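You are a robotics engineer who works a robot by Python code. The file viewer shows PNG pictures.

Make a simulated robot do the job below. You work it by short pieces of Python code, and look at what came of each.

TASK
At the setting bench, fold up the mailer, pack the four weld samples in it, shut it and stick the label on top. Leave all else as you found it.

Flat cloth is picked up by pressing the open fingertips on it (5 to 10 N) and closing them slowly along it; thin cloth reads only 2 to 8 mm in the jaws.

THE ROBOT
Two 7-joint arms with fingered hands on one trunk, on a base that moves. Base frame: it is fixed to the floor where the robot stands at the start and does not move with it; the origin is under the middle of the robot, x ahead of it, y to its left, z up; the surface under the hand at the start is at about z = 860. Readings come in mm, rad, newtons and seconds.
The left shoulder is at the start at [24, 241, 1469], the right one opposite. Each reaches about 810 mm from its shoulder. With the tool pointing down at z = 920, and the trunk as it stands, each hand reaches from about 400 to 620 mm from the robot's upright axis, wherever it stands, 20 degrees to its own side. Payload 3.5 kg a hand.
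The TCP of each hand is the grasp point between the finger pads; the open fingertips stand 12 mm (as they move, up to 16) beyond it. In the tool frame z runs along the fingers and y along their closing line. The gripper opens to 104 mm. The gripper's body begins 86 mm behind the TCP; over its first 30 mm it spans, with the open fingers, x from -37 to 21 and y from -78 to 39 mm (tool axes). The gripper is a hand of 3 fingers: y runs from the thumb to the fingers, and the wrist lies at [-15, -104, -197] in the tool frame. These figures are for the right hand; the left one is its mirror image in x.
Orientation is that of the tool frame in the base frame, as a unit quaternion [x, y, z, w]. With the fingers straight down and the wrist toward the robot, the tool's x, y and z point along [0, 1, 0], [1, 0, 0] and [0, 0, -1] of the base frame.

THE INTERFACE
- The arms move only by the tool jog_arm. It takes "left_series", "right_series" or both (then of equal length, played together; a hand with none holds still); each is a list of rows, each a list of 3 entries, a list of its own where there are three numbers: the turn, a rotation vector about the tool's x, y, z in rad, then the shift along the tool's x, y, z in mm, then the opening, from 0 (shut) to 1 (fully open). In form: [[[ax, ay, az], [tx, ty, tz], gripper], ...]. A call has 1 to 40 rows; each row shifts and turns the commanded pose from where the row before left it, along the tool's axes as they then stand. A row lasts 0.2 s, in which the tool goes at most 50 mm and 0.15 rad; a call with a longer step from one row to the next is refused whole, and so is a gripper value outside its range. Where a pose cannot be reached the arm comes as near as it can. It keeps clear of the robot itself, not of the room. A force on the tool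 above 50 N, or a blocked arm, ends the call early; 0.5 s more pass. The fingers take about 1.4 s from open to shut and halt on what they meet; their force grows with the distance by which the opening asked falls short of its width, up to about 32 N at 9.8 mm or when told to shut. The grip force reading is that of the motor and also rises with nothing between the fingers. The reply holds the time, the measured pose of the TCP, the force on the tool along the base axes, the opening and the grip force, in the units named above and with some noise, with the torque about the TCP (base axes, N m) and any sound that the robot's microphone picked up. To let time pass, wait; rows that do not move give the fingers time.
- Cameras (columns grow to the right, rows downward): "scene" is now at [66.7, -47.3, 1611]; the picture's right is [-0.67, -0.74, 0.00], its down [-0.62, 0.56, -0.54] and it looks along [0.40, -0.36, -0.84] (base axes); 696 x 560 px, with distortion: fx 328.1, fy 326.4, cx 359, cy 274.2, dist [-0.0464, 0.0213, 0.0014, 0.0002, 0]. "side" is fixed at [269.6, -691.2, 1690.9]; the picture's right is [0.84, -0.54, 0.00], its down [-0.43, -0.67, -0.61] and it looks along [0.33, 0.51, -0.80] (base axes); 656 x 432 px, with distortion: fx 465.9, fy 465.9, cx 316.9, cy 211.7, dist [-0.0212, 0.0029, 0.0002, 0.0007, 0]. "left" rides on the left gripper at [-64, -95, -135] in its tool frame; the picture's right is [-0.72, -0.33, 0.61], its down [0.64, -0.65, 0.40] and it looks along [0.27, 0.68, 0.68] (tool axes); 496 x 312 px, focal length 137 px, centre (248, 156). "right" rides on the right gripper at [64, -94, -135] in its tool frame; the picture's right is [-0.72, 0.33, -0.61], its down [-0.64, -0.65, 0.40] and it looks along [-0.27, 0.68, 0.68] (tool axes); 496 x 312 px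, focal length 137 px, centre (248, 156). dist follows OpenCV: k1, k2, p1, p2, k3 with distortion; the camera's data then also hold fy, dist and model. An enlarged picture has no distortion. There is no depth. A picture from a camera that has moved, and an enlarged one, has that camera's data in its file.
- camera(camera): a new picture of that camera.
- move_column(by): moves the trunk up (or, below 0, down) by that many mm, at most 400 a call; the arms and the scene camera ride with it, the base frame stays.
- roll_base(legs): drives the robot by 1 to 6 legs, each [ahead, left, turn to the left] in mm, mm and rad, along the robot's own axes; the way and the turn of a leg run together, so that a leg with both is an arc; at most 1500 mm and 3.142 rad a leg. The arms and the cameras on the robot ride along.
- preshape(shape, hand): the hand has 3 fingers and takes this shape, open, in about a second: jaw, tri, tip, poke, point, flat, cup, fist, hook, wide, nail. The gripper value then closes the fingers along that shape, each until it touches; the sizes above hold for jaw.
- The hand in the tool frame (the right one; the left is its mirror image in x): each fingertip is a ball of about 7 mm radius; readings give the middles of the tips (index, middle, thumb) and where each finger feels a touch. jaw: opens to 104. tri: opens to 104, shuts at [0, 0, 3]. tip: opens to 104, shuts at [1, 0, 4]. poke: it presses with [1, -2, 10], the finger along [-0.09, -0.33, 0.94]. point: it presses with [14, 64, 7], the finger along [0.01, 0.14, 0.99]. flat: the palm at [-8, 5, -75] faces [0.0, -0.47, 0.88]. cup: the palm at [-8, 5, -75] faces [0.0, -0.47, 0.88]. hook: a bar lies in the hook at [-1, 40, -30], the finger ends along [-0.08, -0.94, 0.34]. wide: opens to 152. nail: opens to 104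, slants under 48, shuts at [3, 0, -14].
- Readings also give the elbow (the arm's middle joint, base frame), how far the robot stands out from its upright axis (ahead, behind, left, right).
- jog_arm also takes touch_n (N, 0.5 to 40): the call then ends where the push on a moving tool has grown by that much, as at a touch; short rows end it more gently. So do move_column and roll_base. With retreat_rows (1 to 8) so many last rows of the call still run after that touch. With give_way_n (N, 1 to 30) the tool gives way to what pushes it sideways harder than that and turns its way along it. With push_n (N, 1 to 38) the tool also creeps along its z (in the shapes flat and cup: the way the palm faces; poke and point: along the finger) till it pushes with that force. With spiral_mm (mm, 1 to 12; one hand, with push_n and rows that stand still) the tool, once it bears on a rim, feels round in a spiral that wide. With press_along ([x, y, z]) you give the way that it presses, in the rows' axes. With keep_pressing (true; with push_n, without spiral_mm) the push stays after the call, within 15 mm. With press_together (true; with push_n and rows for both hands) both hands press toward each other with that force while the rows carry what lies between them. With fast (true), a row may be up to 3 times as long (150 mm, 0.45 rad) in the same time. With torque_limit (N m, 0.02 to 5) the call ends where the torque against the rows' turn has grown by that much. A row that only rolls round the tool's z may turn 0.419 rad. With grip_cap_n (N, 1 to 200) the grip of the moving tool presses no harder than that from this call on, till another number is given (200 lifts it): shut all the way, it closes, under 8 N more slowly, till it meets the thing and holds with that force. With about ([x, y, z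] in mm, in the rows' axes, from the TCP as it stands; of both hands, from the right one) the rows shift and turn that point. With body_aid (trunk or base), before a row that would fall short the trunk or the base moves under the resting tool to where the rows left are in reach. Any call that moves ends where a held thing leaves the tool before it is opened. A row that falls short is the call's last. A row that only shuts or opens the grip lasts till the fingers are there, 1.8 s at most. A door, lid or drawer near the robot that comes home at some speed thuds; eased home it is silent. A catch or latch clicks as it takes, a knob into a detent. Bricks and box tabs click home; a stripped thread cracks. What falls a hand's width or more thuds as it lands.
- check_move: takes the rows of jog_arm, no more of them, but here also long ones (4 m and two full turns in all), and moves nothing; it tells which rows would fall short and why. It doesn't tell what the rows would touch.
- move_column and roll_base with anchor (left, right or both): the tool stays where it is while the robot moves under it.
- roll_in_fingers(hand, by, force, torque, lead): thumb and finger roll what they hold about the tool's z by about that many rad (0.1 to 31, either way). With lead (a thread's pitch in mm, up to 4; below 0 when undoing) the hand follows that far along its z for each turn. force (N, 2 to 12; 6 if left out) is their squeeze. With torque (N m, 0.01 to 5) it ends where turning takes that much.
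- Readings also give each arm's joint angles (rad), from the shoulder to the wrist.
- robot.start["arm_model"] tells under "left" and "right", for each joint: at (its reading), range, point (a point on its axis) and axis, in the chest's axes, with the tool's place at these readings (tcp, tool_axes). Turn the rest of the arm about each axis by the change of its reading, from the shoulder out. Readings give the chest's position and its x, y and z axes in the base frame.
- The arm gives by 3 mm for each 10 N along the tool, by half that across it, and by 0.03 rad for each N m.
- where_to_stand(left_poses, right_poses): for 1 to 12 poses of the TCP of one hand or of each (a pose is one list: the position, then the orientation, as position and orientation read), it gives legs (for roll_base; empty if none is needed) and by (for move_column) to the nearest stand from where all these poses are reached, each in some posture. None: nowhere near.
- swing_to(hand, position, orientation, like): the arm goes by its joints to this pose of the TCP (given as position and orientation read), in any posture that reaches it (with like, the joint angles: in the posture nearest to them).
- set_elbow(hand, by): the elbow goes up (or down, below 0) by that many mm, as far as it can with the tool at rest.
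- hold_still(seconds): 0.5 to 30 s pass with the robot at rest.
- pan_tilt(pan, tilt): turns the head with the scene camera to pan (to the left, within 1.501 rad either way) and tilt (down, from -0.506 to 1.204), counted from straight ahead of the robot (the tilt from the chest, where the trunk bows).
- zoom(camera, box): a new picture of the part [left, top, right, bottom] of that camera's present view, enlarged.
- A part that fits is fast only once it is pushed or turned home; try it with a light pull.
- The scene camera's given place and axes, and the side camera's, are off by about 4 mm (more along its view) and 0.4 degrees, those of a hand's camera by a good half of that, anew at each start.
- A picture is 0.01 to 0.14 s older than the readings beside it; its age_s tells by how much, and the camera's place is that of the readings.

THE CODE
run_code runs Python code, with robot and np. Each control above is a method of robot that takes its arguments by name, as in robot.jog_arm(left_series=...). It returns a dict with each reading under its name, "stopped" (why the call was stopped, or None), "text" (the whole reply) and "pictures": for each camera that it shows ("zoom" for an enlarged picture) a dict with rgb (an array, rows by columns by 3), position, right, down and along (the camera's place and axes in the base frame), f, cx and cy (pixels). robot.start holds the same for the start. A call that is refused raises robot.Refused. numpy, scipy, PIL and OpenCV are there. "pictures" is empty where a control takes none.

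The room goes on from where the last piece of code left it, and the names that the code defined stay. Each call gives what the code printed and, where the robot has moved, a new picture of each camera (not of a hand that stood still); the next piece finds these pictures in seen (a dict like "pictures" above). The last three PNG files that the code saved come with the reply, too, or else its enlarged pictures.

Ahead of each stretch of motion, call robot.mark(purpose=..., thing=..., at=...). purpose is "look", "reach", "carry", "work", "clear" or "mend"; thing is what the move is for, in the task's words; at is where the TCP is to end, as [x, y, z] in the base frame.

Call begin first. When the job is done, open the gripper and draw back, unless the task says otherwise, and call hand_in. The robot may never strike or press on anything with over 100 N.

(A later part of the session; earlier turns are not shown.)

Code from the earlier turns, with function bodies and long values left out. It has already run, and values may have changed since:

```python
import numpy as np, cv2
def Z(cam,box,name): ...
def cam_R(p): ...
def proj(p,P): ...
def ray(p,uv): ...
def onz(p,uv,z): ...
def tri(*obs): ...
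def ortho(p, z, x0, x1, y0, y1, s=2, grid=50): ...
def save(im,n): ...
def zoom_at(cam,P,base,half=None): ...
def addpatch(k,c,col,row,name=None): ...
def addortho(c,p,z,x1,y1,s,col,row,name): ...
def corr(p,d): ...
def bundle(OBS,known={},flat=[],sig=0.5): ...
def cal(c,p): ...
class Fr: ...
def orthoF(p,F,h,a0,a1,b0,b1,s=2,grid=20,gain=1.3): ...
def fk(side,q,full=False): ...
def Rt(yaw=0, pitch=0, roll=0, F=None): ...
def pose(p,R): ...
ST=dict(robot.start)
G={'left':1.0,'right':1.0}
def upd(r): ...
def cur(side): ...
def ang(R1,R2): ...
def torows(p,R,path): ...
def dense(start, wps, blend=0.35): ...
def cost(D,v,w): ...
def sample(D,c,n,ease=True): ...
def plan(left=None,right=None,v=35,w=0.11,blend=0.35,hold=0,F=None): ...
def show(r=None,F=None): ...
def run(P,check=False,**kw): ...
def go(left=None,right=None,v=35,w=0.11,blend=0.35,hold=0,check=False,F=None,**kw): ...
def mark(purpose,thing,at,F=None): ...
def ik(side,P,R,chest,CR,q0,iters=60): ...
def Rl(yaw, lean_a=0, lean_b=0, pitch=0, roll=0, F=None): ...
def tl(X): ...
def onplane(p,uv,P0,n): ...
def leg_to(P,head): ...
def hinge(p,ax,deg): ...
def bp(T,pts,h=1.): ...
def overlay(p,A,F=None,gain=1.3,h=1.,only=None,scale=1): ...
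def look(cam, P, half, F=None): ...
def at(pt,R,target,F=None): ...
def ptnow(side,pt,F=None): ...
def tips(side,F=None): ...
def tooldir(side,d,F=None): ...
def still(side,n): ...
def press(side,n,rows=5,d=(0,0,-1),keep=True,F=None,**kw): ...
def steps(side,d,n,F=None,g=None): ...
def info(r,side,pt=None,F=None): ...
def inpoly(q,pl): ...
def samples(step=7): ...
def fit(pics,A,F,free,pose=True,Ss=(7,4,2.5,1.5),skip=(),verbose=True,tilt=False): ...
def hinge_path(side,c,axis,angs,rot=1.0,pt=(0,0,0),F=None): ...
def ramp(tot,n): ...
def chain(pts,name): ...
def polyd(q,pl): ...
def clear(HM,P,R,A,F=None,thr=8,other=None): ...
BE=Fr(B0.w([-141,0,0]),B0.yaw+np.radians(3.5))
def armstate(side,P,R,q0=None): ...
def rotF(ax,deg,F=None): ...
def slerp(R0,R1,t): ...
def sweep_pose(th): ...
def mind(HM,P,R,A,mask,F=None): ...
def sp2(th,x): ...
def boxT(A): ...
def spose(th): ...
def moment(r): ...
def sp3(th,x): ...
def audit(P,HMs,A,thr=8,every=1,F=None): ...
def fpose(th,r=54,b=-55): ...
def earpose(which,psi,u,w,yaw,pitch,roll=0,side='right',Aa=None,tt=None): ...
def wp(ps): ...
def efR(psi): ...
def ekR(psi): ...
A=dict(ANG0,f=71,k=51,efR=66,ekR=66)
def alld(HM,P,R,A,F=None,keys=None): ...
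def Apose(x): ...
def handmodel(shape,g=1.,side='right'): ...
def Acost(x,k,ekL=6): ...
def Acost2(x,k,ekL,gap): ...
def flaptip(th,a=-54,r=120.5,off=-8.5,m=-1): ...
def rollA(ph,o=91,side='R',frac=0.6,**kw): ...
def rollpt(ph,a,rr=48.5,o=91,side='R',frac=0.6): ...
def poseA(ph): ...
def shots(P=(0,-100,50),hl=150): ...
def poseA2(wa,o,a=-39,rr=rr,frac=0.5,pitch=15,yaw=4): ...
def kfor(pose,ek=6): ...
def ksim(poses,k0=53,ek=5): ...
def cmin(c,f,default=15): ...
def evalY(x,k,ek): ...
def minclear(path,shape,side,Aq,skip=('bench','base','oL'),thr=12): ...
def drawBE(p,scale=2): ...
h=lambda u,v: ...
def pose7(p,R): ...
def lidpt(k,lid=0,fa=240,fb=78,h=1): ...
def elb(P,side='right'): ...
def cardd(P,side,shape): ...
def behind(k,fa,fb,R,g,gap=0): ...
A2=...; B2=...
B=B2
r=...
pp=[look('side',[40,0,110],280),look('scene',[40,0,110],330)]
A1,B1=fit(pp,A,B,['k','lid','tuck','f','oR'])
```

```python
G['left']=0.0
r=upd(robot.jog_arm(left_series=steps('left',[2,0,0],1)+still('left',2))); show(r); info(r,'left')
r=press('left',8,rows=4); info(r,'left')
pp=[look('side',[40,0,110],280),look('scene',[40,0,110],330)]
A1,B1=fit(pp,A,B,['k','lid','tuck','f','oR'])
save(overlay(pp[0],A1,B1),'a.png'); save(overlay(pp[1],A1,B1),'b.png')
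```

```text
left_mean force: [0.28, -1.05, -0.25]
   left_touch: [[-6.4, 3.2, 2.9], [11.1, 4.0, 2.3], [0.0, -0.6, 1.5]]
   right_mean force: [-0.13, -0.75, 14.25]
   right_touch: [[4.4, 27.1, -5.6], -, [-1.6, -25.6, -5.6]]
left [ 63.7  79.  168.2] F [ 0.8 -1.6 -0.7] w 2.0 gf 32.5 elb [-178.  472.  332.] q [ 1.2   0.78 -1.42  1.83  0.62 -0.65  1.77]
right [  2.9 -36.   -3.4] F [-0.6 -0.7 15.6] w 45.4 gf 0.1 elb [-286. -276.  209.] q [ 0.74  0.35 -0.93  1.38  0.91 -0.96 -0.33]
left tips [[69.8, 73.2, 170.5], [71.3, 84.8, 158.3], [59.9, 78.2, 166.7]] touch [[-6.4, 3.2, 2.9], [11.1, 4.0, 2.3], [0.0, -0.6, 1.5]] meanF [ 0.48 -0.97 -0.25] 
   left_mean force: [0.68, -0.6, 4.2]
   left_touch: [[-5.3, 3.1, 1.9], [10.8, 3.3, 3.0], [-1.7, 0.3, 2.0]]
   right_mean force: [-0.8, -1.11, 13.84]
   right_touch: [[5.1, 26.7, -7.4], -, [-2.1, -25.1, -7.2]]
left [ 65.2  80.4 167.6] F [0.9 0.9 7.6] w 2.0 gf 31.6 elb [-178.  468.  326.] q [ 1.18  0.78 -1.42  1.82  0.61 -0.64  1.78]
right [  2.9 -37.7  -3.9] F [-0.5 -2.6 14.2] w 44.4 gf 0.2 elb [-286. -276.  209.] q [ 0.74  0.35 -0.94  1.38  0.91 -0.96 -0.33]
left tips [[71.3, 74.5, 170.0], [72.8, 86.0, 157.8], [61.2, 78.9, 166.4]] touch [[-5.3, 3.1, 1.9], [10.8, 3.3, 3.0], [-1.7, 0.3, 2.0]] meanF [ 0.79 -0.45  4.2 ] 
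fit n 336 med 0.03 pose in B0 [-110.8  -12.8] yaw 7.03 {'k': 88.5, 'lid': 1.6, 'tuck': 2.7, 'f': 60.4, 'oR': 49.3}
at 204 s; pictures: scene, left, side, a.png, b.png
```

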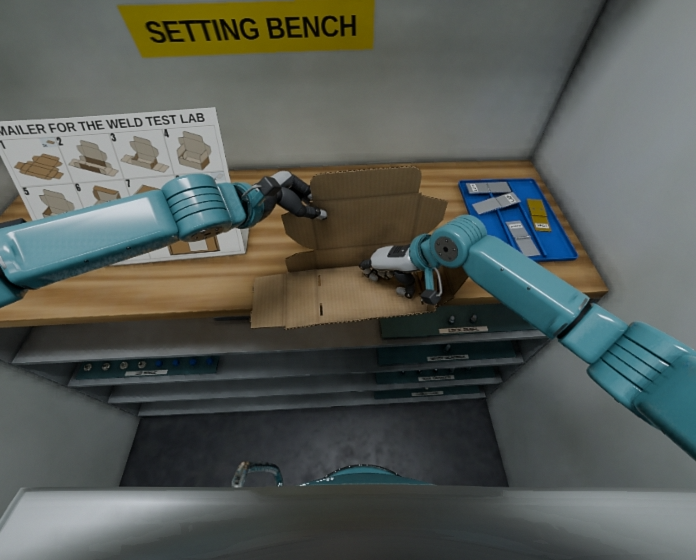

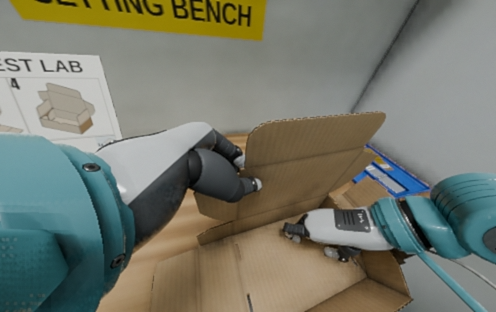

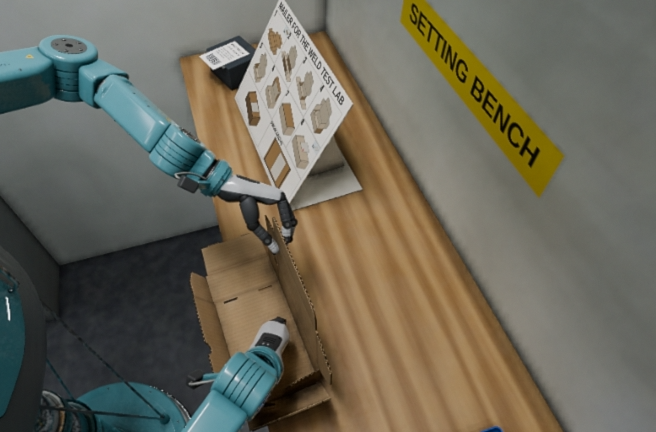

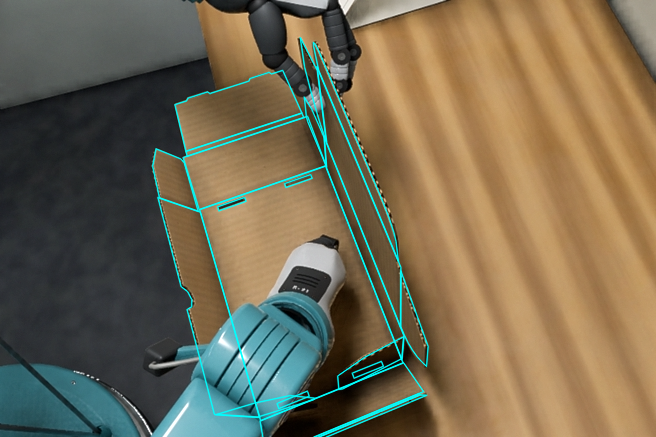

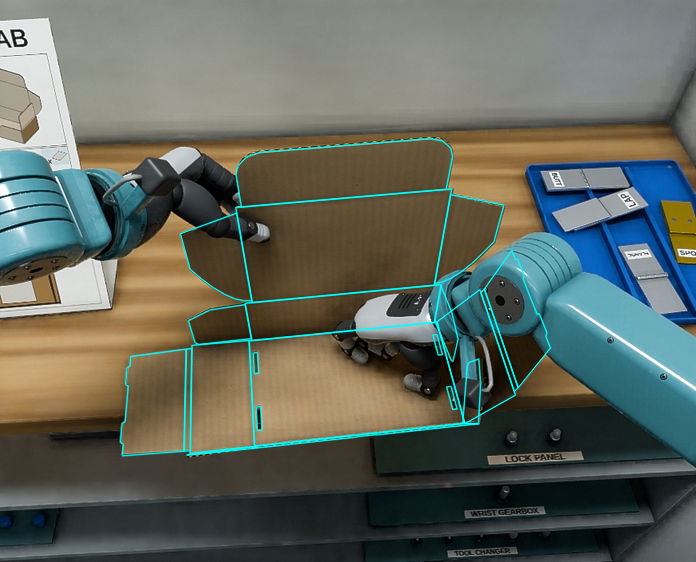

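```python
B=B1; A.update({k:round(float(A1[k]),1) for k in ['k','lid','f','oR']}); A['tuck']=1
def rollpose(o,ph,rr,af,at_,zt,lean,side='R',frac=0.52,yaw=0,Aq=None):
    m=-1 if side=='R' else 1; sx=1 if side=='R' else -1
    Aa=rollA(ph,o,side,frac); T=boxT(Aa)['i'+side]
    c=bp(T,[(af,m*(177.7+rr))],-7.5)[0]; n=-T[:3,2]
    zt=min(zt,c[2]-3)
    pit=np.degrees(np.arctan2((c[2]-zt)/np.cos(np.radians(lean)),af-at_)); sep=(af-at_)/np.cos(np.radians(pit))
    g=float(np.clip((sep/2-7.5)/52,0,1)); y=7.5+52*g
    R=Rl(-m*yaw,0,-m*lean,pit); Rb=B.R.T@R
    balls=np.array([[6*sx,y,3.5],[-11*sx,y,4.]]); d=balls@Rb.T@n
    wts=np.exp(-(d-d.min())/2.); wts/=wts.sum(); ref=wts@balls
    pos=c-Rb@ref; pos-=n*min(((pos+balls@Rb.T-c)@n).min(),0)
    return (B.w(pos),R,g),Aa
#      o   phi  rr   af   at    zt lean
KN=np.array([[49,25,30,-25,-109,34,-24],[70,30,30,-25,-109,40,-14],[86,40,30,-24,-107,42,-6],[91,50,30,-20,-95,44,-2],[91,62,30,-13,-78,46,0],[91,90,31,-8,-77.5,46,0],
             [91,120,37,4,-77.5,44,2],[90,150,43,15,-78,30,6],[90,170,45,20,-78,18,9],[90,180,45,20,-78,17,10]])
def knot(t,K=None):
    K=KN if K is None else K
    return [np.interp(t,np.arange(len(K)),K[:,j]) for j in range(K.shape[1])]
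q=ST['right_joint angles']; qs=[]
for t in np.arange(0,9.01,0.5):
    kn=knot(t); (p,R,g),Aa=rollpose(*kn); Aa.update(f=np.interp(kn[4],[-100,-78],[60,87]),ekR=88,efR=88)
    q,e,el=armstate('right',p,R,q if t else [0.14,0.61,-0.46,2.03,-0.02,-0.69,0.83]); y=7.5+52*g
    c=clear(handmodel('jaw',g,'right'),p,R,Aa,thr=6,other=(handmodel('jaw',0,'left'),*cur('left')))
    print(t,'g%.2f'%g,'tcp',B.l(p).round(0),'th',B.l(p+R@[0,-y,2.5]).round(0),'e%.0f'%e,'elb',BE.l(B.w(el))[1].round(0),c)
```

```text
0.0 g0.80 tcp [ -69. -165.   58.] th [-110. -154.   32.] e0 elb -367.0 {'index/iR': 0.5, 'indextip/iR': -0.0}
0.5 g0.84 tcp [ -69. -149.   65.] th [-110. -139.   36.] e0 elb -338.0 {'index/iR': 1.3, 'indextip/iR': 0.0}
1.0 g0.85 tcp [ -69. -132.   70.] th [-110. -124.   39.] e0 elb -318.0 {'index/iR': 1.9, 'indextip/iR': 0.0}
1.5 g0.85 tcp [ -68. -117.   73.] th [-109. -112.   41.] e0 elb -301.0 {'index/iR': 2.6, 'indextip/iR': 0.0}
2.0 g0.83 tcp [ -68. -103.   73.] th [-108.  -99.   42.] e0 elb -289.0 {'index/iR': 3.3, 'indextip/iR': -0.0, 'thumb/f': 6.0}
2.5 g0.78 tcp [-64. -97.  73.] th [-102.  -95.   43.] e0 elb -281.0 {'index/iR': 3.8, 'indextip/iR': -0.1, 'thumb/efR': 4.5, 'thumb/f': 0.4, 'thumbtip/efR': 4.9, 'thumbtip/f': 0.5}
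3.0 g0.73 tcp [-59. -91.  73.] th [-96. -90.  45.] e0 elb -275.0 {'index/iR': 4.4, 'indextip/iR': -0.1, 'thumb/f': 1.3, 'thumbtip/f': 0.2}
3.5 g0.68 tcp [-54. -88.  72.] th [-87. -88.  46.] e0 elb -271.0 {'index/iR': 5.0, 'indextip/iR': 0.1, 'thumb/f': 3.2, 'thumbtip/f': 1.3}
4.0 g0.62 tcp [-48. -86.  72.] th [-79. -86.  47.] e0 elb -267.0 {'index/iR': 5.5, 'indextip/iR': 0.1, 'thumb/f': 4.3, 'thumbtip/f': 1.2}
4.5 g0.60 tcp [-46. -78.  69.] th [-78. -78.  47.] e0 elb -265.0 {'indextip/iR': -0.1, 'middletip/iR': 3.3, 'thumb/f': 3.6, 'thumbtip/f': 0.7}
5.0 g0.59 tcp [-44. -67.  65.] th [-78. -67.  47.] e0 elb -255.0 {'indextip/iR': 0.8, 'middletip/iR': 0.0, 'thumb/f': 3.2, 'thumbtip/f': 0.7}
5.5 g0.61 tcp [-41. -57.  60.] th [-78. -57.  47.] e0 elb -241.0 {'indextip/iR': 4.8, 'middletip/iR': -0.0, 'thumb/f': 2.1, 'thumbtip/f': 0.4}
6.0 g0.65 tcp [-37. -54.  54.] th [-78. -54.  45.] e0 elb -228.0 {'middle/iR': 5.7, 'middletip/iR': 0.0, 'thumb/f': 1.3, 'thumbtip/f': 0.5}
6.5 g0.70 tcp [-34. -56.  44.] th [-78. -56.  38.] e0 elb -223.0 {'middle/iR': 4.7, 'middletip/iR': 0.0, 'thumb/f': 1.2, 'thumbtip/f': 1.1}
7.0 g0.75 tcp [-32. -61.  34.] th [-78. -62.  30.] e0 elb -220.0 {'middle/iR': 3.6, 'middletip/iR': -0.0, 'thumb/f': -3.2, 'thumbtip/f': 1.5}
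7.5 g0.77 tcp [-30. -67.  28.] th [-78. -68.  24.] e0 elb -222.0 {'middle/iR': 2.8, 'middletip/iR': -0.0, 'thumb/f': -5.5, 'thumbtip/f': 1.6}
8.0 g0.80 tcp [-29. -74.  22.] th [-78. -75.  18.] e0 elb -226.0 {'middle/iR': 1.9, 'middletip/iR': 0.0, 'thumb/f': -7.6, 'thumbtip/f': 2.2}
8.5 g0.80 tcp [-29. -78.  21.] th [-78. -78.  17.] e0 elb -227.0 {'middle/iR': 1.4, 'middletip/iR': 0.0, 'thumb/f': -8.2, 'thumbtip/f': 2.3}
9.0 g0.80 tcp [-29. -82.  20.] th [-78. -82.  16.] e0 elb -229.0 {'middle/ekR': 5.6, 'middle/iR': 0.9, 'middle/sR': 5.2, 'middletip/ekR': 4.8, 'middletip/iR': 0.0, 'thumb/f': -8.3, 'thumbtip/f': 2.3}
at 204 s; pictures: none, as the robot has not moved
```

```python
KN=np.array([[49,25,30,-25,-109,34,-24],[70,30,30,-25,-109,40,-14],[86,40,30,-24,-107,42,-6],[91,50,30,-20,-95,44,-2],[91,62,30,-13,-77.5,46,0],[91,90,31,-8,-77.5,46,0],
             [91,120,37,0,-78,44,2],[90,150,43,6,-82.5,30,6],[90,170,45,8,-86.5,18,9],[90,180,45,8,-87,17,10]])
for t in np.arange(5.5,9.01,0.5):
    kn=knot(t); (p,R,g),Aa=rollpose(*kn); Aa.update(f=86,ekR=88,efR=88)
    print(t,round(g,2),{n:v for n,v in clear(handmodel('jaw',g,'right'),p,R,Aa,thr=6).items() if '/f' in n})
mark('reach','mailer (right side flap, from outside)',B.l(rollpose(*KN[0])[0][0]))
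r=upd(robot.jog_arm(right_series=steps('right',[0,0,44],3))); show(r)
r=upd(robot.preshape(shape='jaw',hand='right')); G['right']=1.0; show(r); info(r,'right')
(p_s,R_s,g_s),_=rollpose(*KN[0]); ps_=B.l(p_s)
WP=[([-18,-48,85],Rl(32,0,0,10),0.9),([-50,-110,128],Rl(8,0,-6,26),0.85),([-66,-178,112],Rl(0,0,-16,31),g_s),(ps_+[0,-20,18],R_s,g_s),(ps_+[0,-5,0],R_s,g_s)]
P=plan(right=WP,v=28,w=0.12)
audit(P,{'left':'jaw','right':'jaw'},A,thr=12); print(elb(P)[:,1].round(0)); run(P,check=True)
```

```text
5.5 0.6 {'thumb/f': 1.9, 'thumbtip/f': 0.1}
6.0 0.61 {'thumb/f': 0.9, 'thumbtip/f': -0.1}
6.5 0.66 {'thumb/f': 3.2, 'thumbtip/f': 2.8}
7.0 0.71 {'thumb/f': 1.9, 'thumbtip/f': 5.6}
7.5 0.74 {'thumb/f': 1.6}
8.0 0.77 {'thumb/f': -0.3}
8.5 0.77 {'thumb/f': -1.0}
9.0 0.77 {'thumb/f': -1.4}
   left_touch: [[-5.5, 2.8, 3.1], [11.3, 2.6, 2.6], [-0.6, -0.3, 2.1]]
left [ 65.9  80.  167.4] F [0.4 1.2 8.9] w 1.9 gf 31.4 elb [-181.  469.  327.] q [ 1.18  0.78 -1.42  1.82  0.61 -0.64  1.78]
right [  1.2 -38.2  32.7] F [ 0.  -0.6 -0.5] w 44.4 gf 0.1 elb [-286. -283.  218.] q [ 0.77  0.38 -0.92  1.49  0.91 -1.06 -0.26]
   left_touch: [[-6.9, 3.1, 2.6], [10.9, 2.5, 3.7], [-0.8, -0.1, 1.6]]
left [ 65.9  79.9 167.5] F [ 1.2 -0.3  7.6] w 2.0 gf 32.4 elb [-181.  469.  327.] q [ 1.18  0.78 -1.42  1.82  0.61 -0.64  1.78]
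right [  1.7 -38.3  33.2] F [0.5 0.5 0.5] w 92.2 gf 0.0 elb [-286. -283.  218.] q [ 0.78  0.38 -0.92  1.49  0.92 -1.06 -0.26]
right tips [[33.3, 9.0, 30.1], [43.5, -4.1, 27.8], [-36.0, -82.4, 31.5]] touch None meanF None 
0  | r e0 el[-290, -292, 217] {'middle/k': 10.4, 'middle/lid': 11.0}
1  | r e0 el[-303, -302, 211] 
2  | r e0 el[-318, -309, 205] 
3  | r e0 el[-334, -315, 198] 
4  | r e0 el[-354, -321, 190] 
5  | r e0 el[-377, -326, 184] 
6  | r e0 el[-400, -328, 177] 
7  | r e0 el[-424, -327, 171] 
8  | r e0 el[-453, -328, 168] 
9  | r e0 el[-480, -335, 171] 
10  | r e0 el[-505, -339, 176] {'indextip/iR': 10.4}
11  | r e0 el[-522, -336, 177] {'index/iR': 9.4, 'indextip/iR': 8.5}
12  | r e0 el[-527, -325, 171] {'index/iR': 11.0, 'indextip/iR': 10.4}
13  | r e0 el[-527, -316, 166] {'index/iR': 6.1, 'indextip/iR': 5.5}
[-324. -334. -342. -349. -357. -363. -366. -367. -370. -379. -384. -382. -372. -362.]
14 rows; every row is in reach
right fingertips at the last pose, as now bent (base frame): [[316.0, -533.0, 946.0], [313.0, -548.0, 938.0], [219.0, -493.0, 888.0]]
at 206 s; pictures: scene, right, side
```

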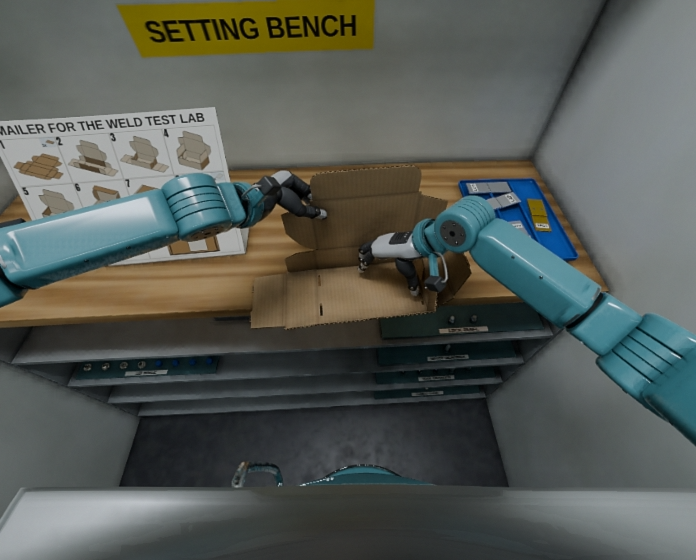

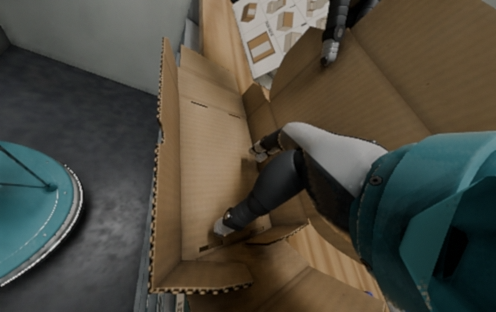

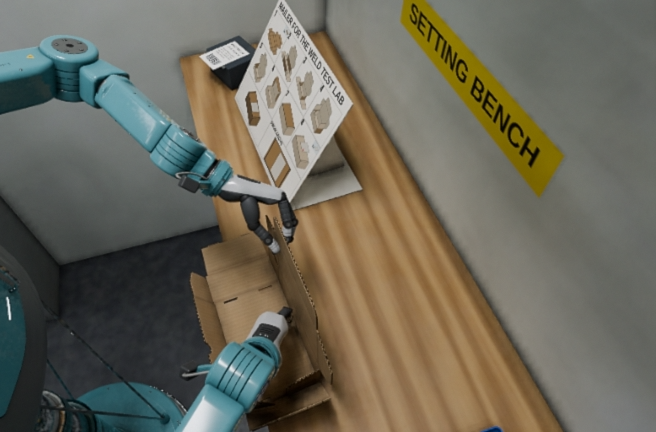

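```python
Pd=plan(right=WP,v=8,w=0.04); print(minclear(Pd['right'],'jaw','right',A,skip=()))
r=run(P)
mark('work','mailer (right side wall up and over the ears)',B.l(rollpose(*KN[-1])[0][0]))
if not r['stopped']:
    r=run({'right':[rollpose(*knot(t))[0] for t in ramp(2,8)]})
show(r); info(r,'right')
def shots2(P=(0,-100,50)): return [look('side',(10,-40,70),240),look('scene',(10,-20,80),300),look('right',P,120),look('left',P,170)]
pp=shots2()
A1,B1=fit(pp,dict(A,oR=86,sR=21,iR=19,efR=92,ekR=88),B,['k','lid','oR','sR','iR','efR','f'])
save(overlay(pp[3],A1,B1,gain=1.7,only=['oR','ekR','efR','iR','k','base','f']),'a.png'); save(overlay(pp[0],A1,B1),'b.png'); save(overlay(pp[2],A1,B1,gain=1.6,only=['oR','efR','iR','f']),'c.png')
```

```text
(5.5, 'indextip/iR')
   left_touch: [[-6.3, 2.2, 3.1], [13.9, 3.0, 1.9], [-0.4, -1.1, 1.9]]
   right_touch: [[11.4, 48.3, 7.1], -, -]
left [ 65.7  79.7 167.3] F [-0.4  1.3  8.1] w 2.3 gf 32.1 elb [-176.  469.  331.] q [ 1.18  0.78 -1.42  1.82  0.61 -0.64  1.78]
right [ -68.9 -103.7   72.9] F [ 0.3 -1.3  1.3] w 87.0 gf 0.0 elb [-527. -222.  133.] q [-0.19  0.21 -0.41  2.14 -0.44 -0.64  0.65]
right tips [[-25.7, -100.2, 99.0], [-26.0, -117.3, 97.7], [-108.8, -100.8, 41.3]] touch [[11.4, 48.3, 7.1], None, None] meanF None 
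fit n 445 med 0.09 pose in B0 [-110.9  -13.4] yaw 6.99 {'k': 88.0, 'lid': 2.3, 'oR': 91.0, 'sR': 17.4, 'iR': 9.0, 'efR': 88.2, 'f': 61.2}
at 211 s; pictures: scene, right, side, a.png, b.png, c.png
```

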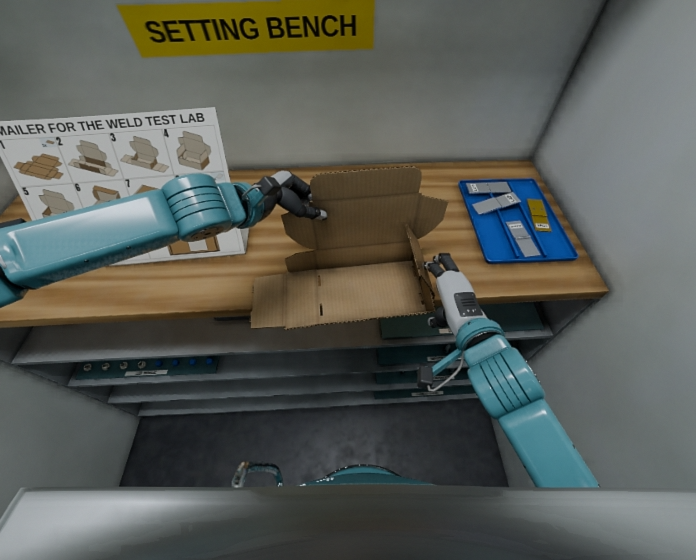

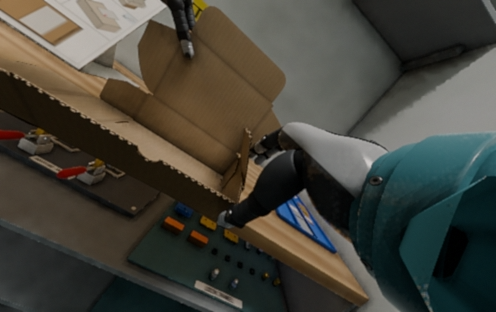

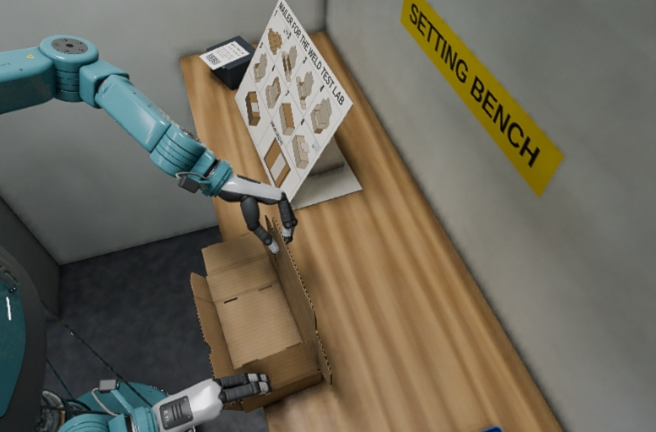

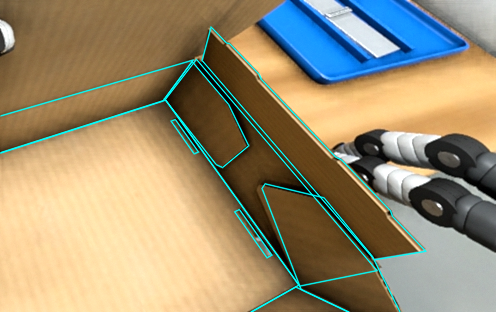

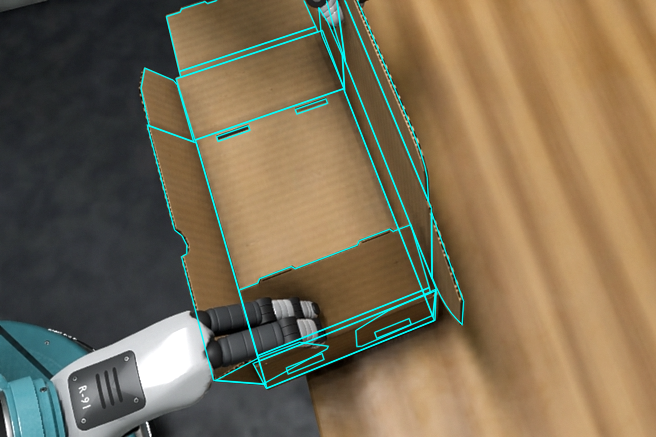

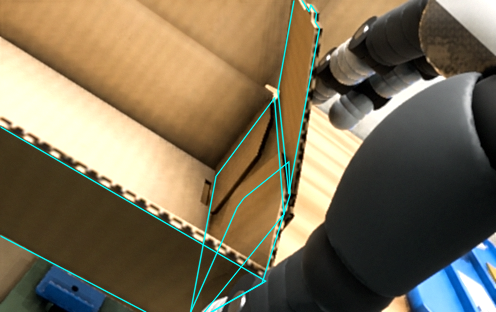

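```python
r=run({'right':[rollpose(*knot(t))[0] for t in 2+ramp(2,8)]+[rollpose(*knot(4))[0]]})
show(r); info(r,'right')
pp=shots2()
A1,B1=fit(pp,dict(A,oR=91,sR=32,iR=30,efR=90,ekR=90,f=86),B,['k','lid','oR','sR','iR','efR','f'])
save(overlay(pp[3],A1,B1,gain=1.7,only=['oR','ekR','efR','iR','k','base','f']),'a.png'); save(overlay(pp[0],A1,B1),'b.png'); save(overlay(pp[2],A1,B1,gain=1.6,only=['oR','efR','iR','f']),'c.png')
```

```text
left_touch: [[-6.7, 2.5, 2.4], [8.3, 2.7, 1.2], [-1.3, -1.1, 2.0]]
   right_touch: [[9.3, 38.0, 11.5], -, [-0.2, -30.1, 7.0]]
left [ 65.   78.8 166.4] F [1.  1.8 7.5] w 2.6 gf 31.6 elb [-177.  469.  331.] q [ 1.18  0.78 -1.42  1.82  0.61 -0.64  1.78]
right [-46.5 -84.   72.4] F [-1.8 -0.6  2. ] w 56.7 gf 3.5 elb [-492. -217.  129.] q [-0.07  0.21 -0.53  2.06 -0.58 -0.74  0.7 ]
right tips [[-13.6, -78.7, 90.6], [-16.6, -95.1, 89.8], [-73.3, -84.1, 49.9]] touch [[9.3, 38.0, 11.5], None, [-0.2, -30.1, 7.0]] meanF None 
fit n 406 med 0.07 pose in B0 [-111.   -12.8] yaw 6.93 {'k': 87.8, 'lid': 2.8, 'oR': 91.5, 'sR': 21.0, 'iR': 41.8, 'efR': -451.8, 'f': 93.9}
at 214 s; pictures: scene, right, side, a.png, b.png, c.png
```

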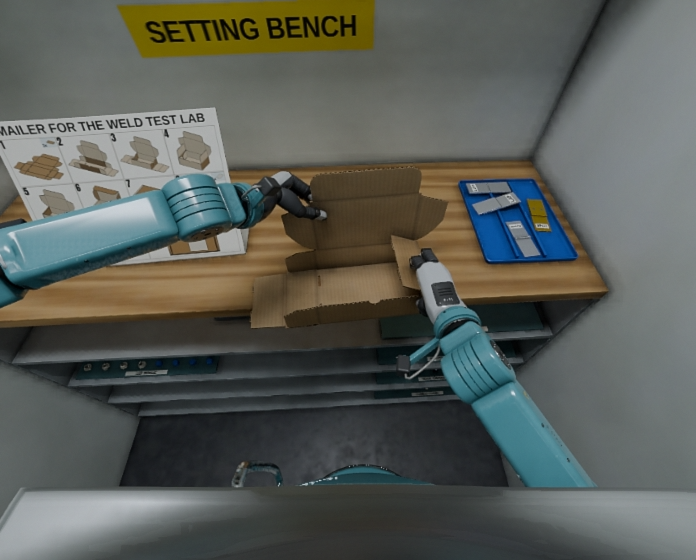

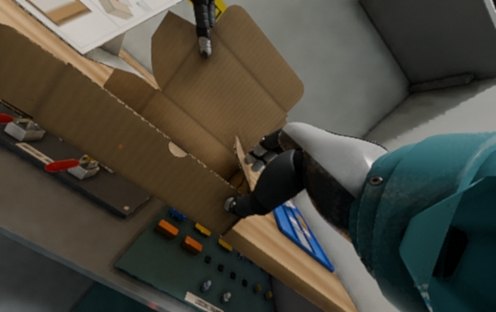

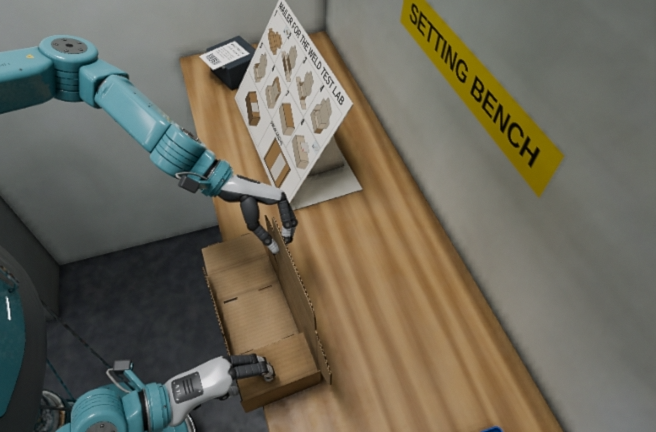

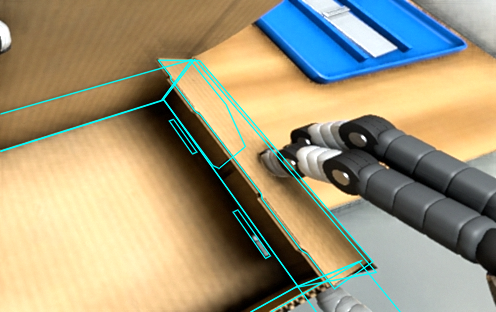

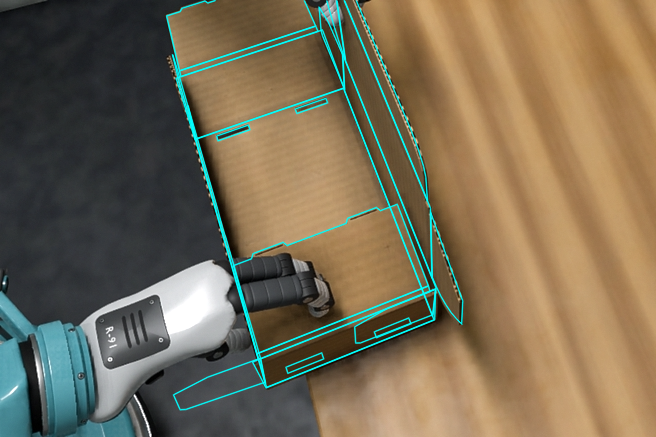

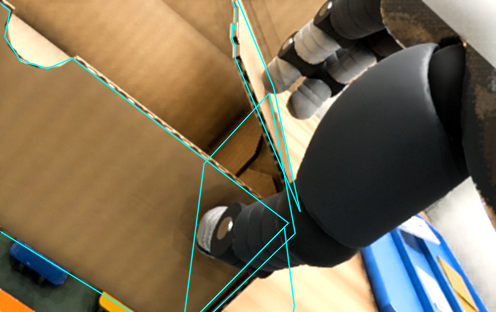

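```python
def rollpose2(o,ph,rr,at_,zt,lean,g=0.72,side='R',frac=0.48):
    af=0
    for it in range(12):
        (p,R,g2),Aa=rollpose(o,ph,rr,af,at_,zt,lean,side,frac); af+=(g-g2)*104*0.9
    return (p,R,g),Aa
#       o  phi rr  at   zt lean
K2=np.array([[91,63,30,-78.5,47,0],[91,90,31,-78.5,46,0],[91,120,37,-78.5,44,2],[90,150,43,-82.5,30,6],[90,170,45,-85.5,18,9],[90,180,45,-86,17,10]])
path=[rollpose2(*knot(t,K2)) for t in np.r_[0.05,0.15,0.15+ramp(1.35,7)]]
for (p,R,g),Aa in path:
    Aa.update(f=86,ekR=88,efR=88); y=7.5+52*g
    print(B.l(p).round(0),B.l(p+R@[0,-y,2.5]).round(0),B.l(p+R@[6,y,3.5]).round(0),clear(handmodel('jaw',g,'right'),p,R,Aa,thr=4))
r=run({'right':[x[0] for x in path]})
show(r); info(r,'right')
pp=shots2()
A1,B1=fit(pp,dict(A,oR=91,sR=50,iR=55,efR=90,ekR=90,f=86),B,['k','lid','oR','sR','iR','f'])
save(overlay(pp[3],A1,B1,gain=1.7,only=['oR','ekR','efR','iR','k','base','f']),'a.png'); save(overlay(pp[0],A1,B1),'b.png'); save(overlay(pp[2],A1,B1,gain=1.6,only=['oR','efR','iR','f']),'c.png')
```

```text
[-41. -85.  72.] [-79. -85.  48.] [  0. -79.  91.] {'indextip/iR': 0.0, 'thumb/f': 3.4, 'thumbtip/f': 0.7}
[-41. -83.  71.] [-79. -83.  48.] [  1. -77.  90.] {'indextip/iR': 0.0, 'thumb/f': 3.3, 'thumbtip/f': 0.7}
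[-40. -82.  71.] [-79. -82.  48.] [  1. -76.  88.] {'indextip/iR': 0.0, 'thumb/f': 3.1, 'thumbtip/f': 0.7}
[-39. -78.  69.] [-79. -78.  48.] [  3. -72.  85.] {'indextip/iR': 0.0, 'middletip/iR': 3.3, 'thumb/f': 2.9, 'thumbtip/f': 0.7}
[-39. -73.  68.] [-79. -73.  48.] [  4. -67.  82.] {'indextip/iR': 0.0, 'middletip/iR': 1.5, 'thumb/f': 2.7, 'thumbtip/f': 0.7}
[-38. -68.  66.] [-79. -68.  47.] [  5. -62.  79.] {'indextip/iR': 0.2, 'middletip/iR': 0.0, 'thumb/f': 2.5, 'thumbtip/f': 0.7}
[-37. -63.  64.] [-79. -63.  47.] [  6. -57.  75.] {'indextip/iR': 2.0, 'middletip/iR': 0.0, 'thumb/f': 2.3, 'thumbtip/f': 0.7}
[-36. -59.  62.] [-79. -59.  47.] [  8. -52.  71.] {'indextip/iR': 3.8, 'middletip/iR': 0.0, 'thumb/f': 2.0, 'thumbtip/f': 0.7}
[-36. -57.  60.] [-79. -57.  47.] [  8. -51.  68.] {'middletip/iR': 0.0, 'thumb/f': 1.8, 'thumbtip/f': 0.7}
   left_touch: [[-6.6, 1.9, 3.1], [8.9, 2.2, 1.1], [-0.8, -0.7, 1.2]]
   right_touch: [-, [-15.8, 47.1, 10.8], -]
left [ 65.6  80.6 166.4] F [0.7 1.4 6.8] w 2.3 gf 32.0 elb [-180.  466.  328.] q [ 1.18  0.78 -1.42  1.82  0.61 -0.64  1.78]
right [-36.  -57.   63.7] F [ 0.3 -1.7  4.6] w 76.6 gf 0.0 elb [-402. -227.  136.] q [ 0.25  0.2  -0.68  2.   -0.26 -1.25  0.62]
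right tips [[8.6, -50.7, 71.6], [9.9, -69.0, 72.6], [-78.7, -57.5, 48.3]] touch [None, [-15.8, 47.1, 10.8], None] meanF None 
fit n 388 med 0.07 pose in B0 [-109.1  -13.5] yaw 7.83 {'k': 88.0, 'lid': 2.8, 'oR': 90.8, 'sR': 57.2, 'iR': 41.0, 'f': 93.4}
at 216 s; pictures: scene, right, side, a.png, b.png, c.png
```

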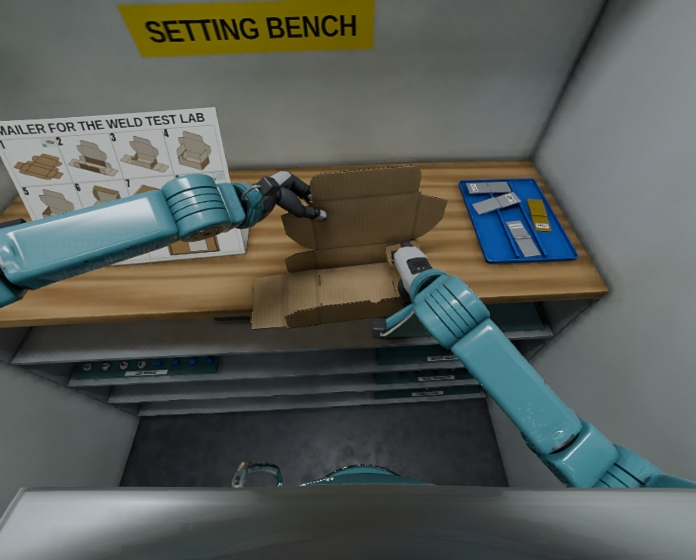

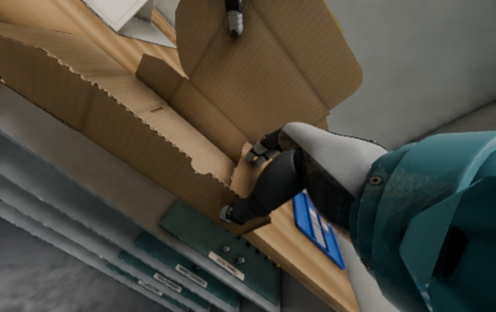

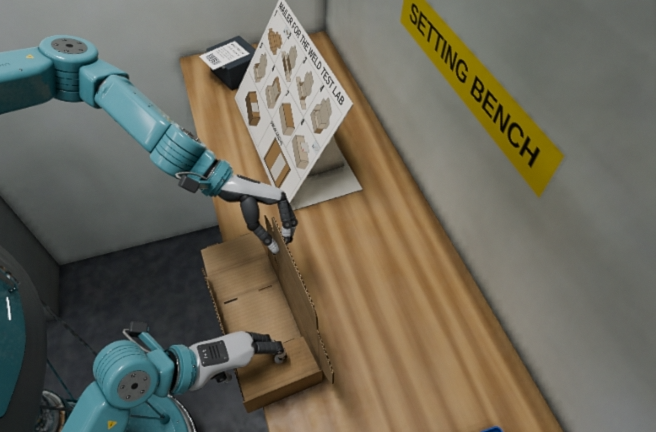

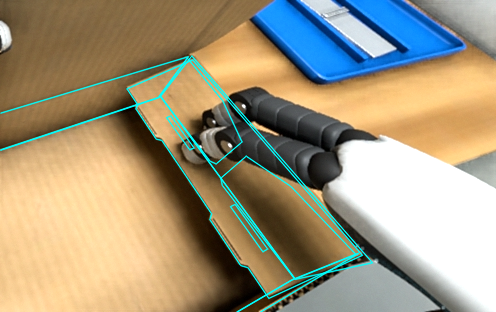

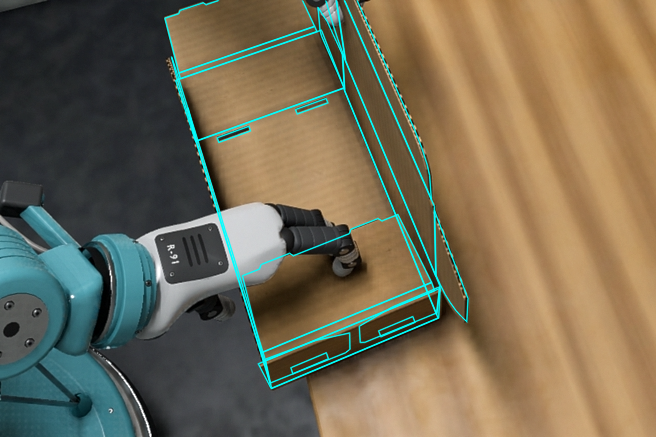

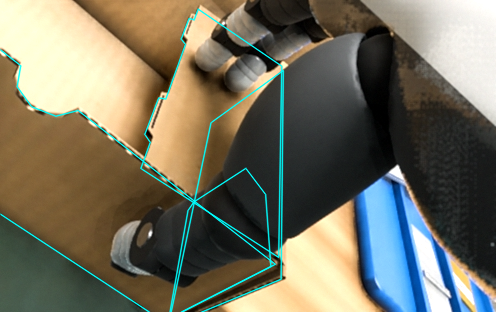

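```python
B=B1; A.update({k:round(float(A1[k]),1) for k in ['k','lid','oR','sR','iR','f']}); A.update(efR=90,ekR=90)
p1=look('left',[-62,-70,60],55); p2=look('right',[-62,-60,60],45); p3=look('side',[-62,-85,60],55)
for n,p in zip('abc',(p1,p2,p3)): save(cv2.resize(np.clip(p['rgb']*1.5,0,255).astype(np.uint8),None,fx=1.5,fy=1.5,interpolation=cv2.INTER_CUBIC),n+'.png')
```

```text
at 216 s; pictures: a.png, b.png, c.png
```

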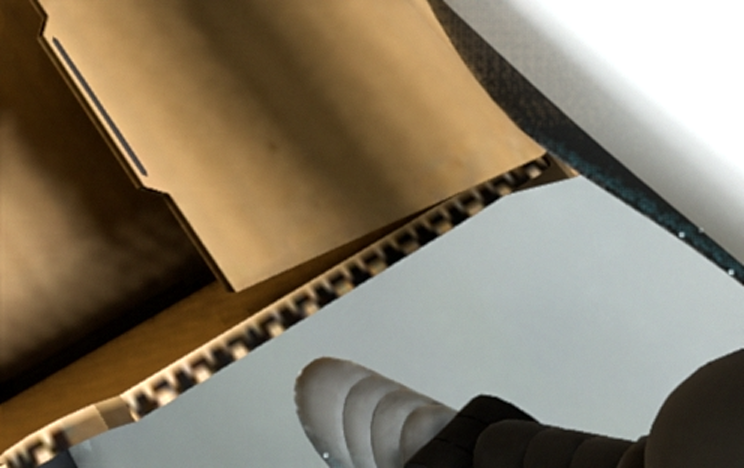

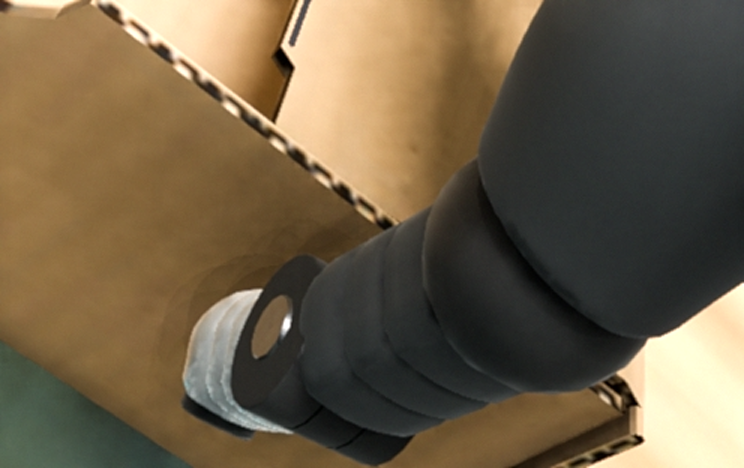

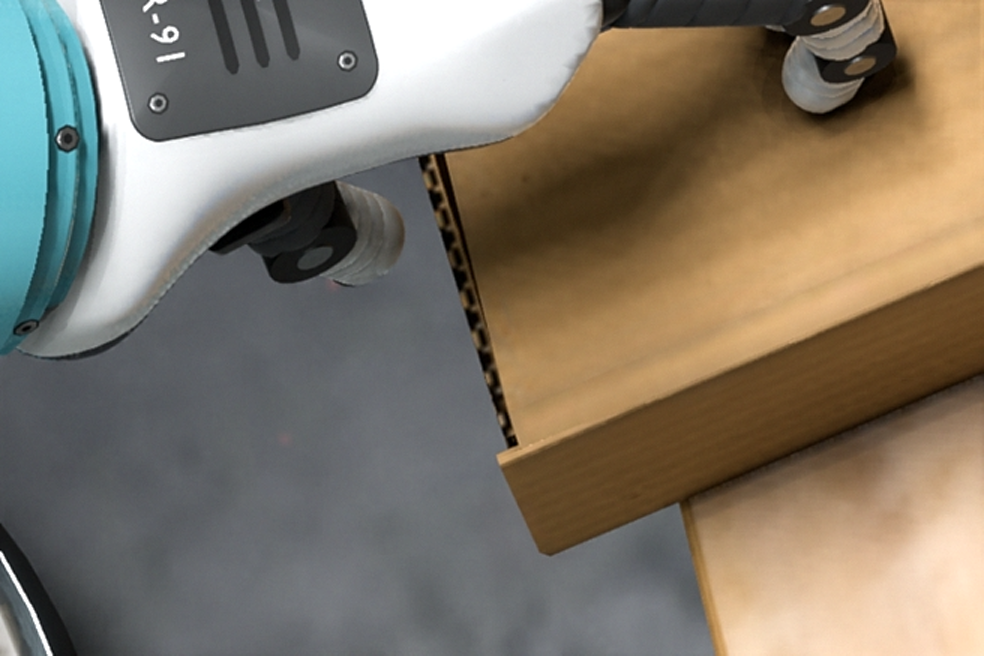

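```python
r=press('left',13,rows=3)
p_cmd=path[-1][0]
K2[:,3]=[-80,-80,-80,-83,-86,-86]
path=[rollpose2(*knot(t,K2),frac=0.53) for t in 1.55+ramp(1.45,8)]
rows=torows(p_cmd[0],p_cmd[1],[x[0] for x in path])
r=upd(robot.jog_arm(right_series=rows,touch_n=9)); show(r); info(r,'right'); print('cmd',B.l(path[-1][0][0]))
pp=shots2()
A1,B1=fit(pp,dict(A,oR=90,sR=80,iR=65,efR=90,ekR=90,f=89),B,['k','lid','oR','sR','iR','f'])
save(overlay(pp[3],A1,B1,gain=1.7,only=['oR','sR','iR','k','base','f']),'a.png'); save(overlay(pp[0],A1,B1),'b.png'); save(overlay(pp[1],A1,B1),'c.png')
```

```text
left_mean force: [0.84, 1.86, 11.5]
   left_touch: [[-7.3, 2.1, 3.1], [8.3, 2.3, 1.4], [-0.4, -1.1, 2.9]]
   right_mean force: [0.68, -1.32, 4.86]
   right_touch: [-, [-15.0, 46.2, 11.7], -]
left [ 64.4  80.1 166.6] F [ 0.6  3.4 13.6] w 2.3 gf 32.6 elb [-178.  472.  327.] q [ 1.18  0.78 -1.42  1.82  0.61 -0.63  1.78]
right [-38.1 -55.3  63.6] F [ 1.4 -1.3  4.4] w 76.2 gf 0.1 elb [-404. -220.  138.] q [ 0.25  0.21 -0.68  2.   -0.25 -1.25  0.62]
   left_touch: [[-6.8, 1.9, 3.7], [8.9, 2.1, 2.0], [-2.1, -1.5, 1.7]]
   right_touch: [-, [-14.2, 45.3, 11.5], -]
left [ 64.3  80.2 166.5] F [ 0.9  2.6 12.6] w 2.3 gf 32.4 elb [-178.  472.  327.] q [ 1.18  0.78 -1.42  1.82  0.61 -0.63  1.78]
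right [-39.6 -61.5  34.8] F [-0.7  2.1  2. ] w 76.0 gf 0.1 elb [-361. -231.  158.] q [ 0.43  0.22 -0.78  1.84 -0.08 -1.45  0.64]
right tips [[5.6, -55.8, 31.8], [6.1, -71.7, 33.6], [-84.7, -62.2, 29.6]] touch [None, [-14.2, 45.3, 11.5], None] meanF None 
cmd [-38.2283 -61.3543  34.4036]
fit n 362 med 0.08 pose in B0 [-109.9  -13.5] yaw 7.55 {'k': 86.5, 'lid': 4.1, 'oR': 92.3, 'sR': 117.9, 'iR': 25.2, 'f': 88.4}
at 219 s; pictures: scene, right, side, a.png, b.png, c.png
```

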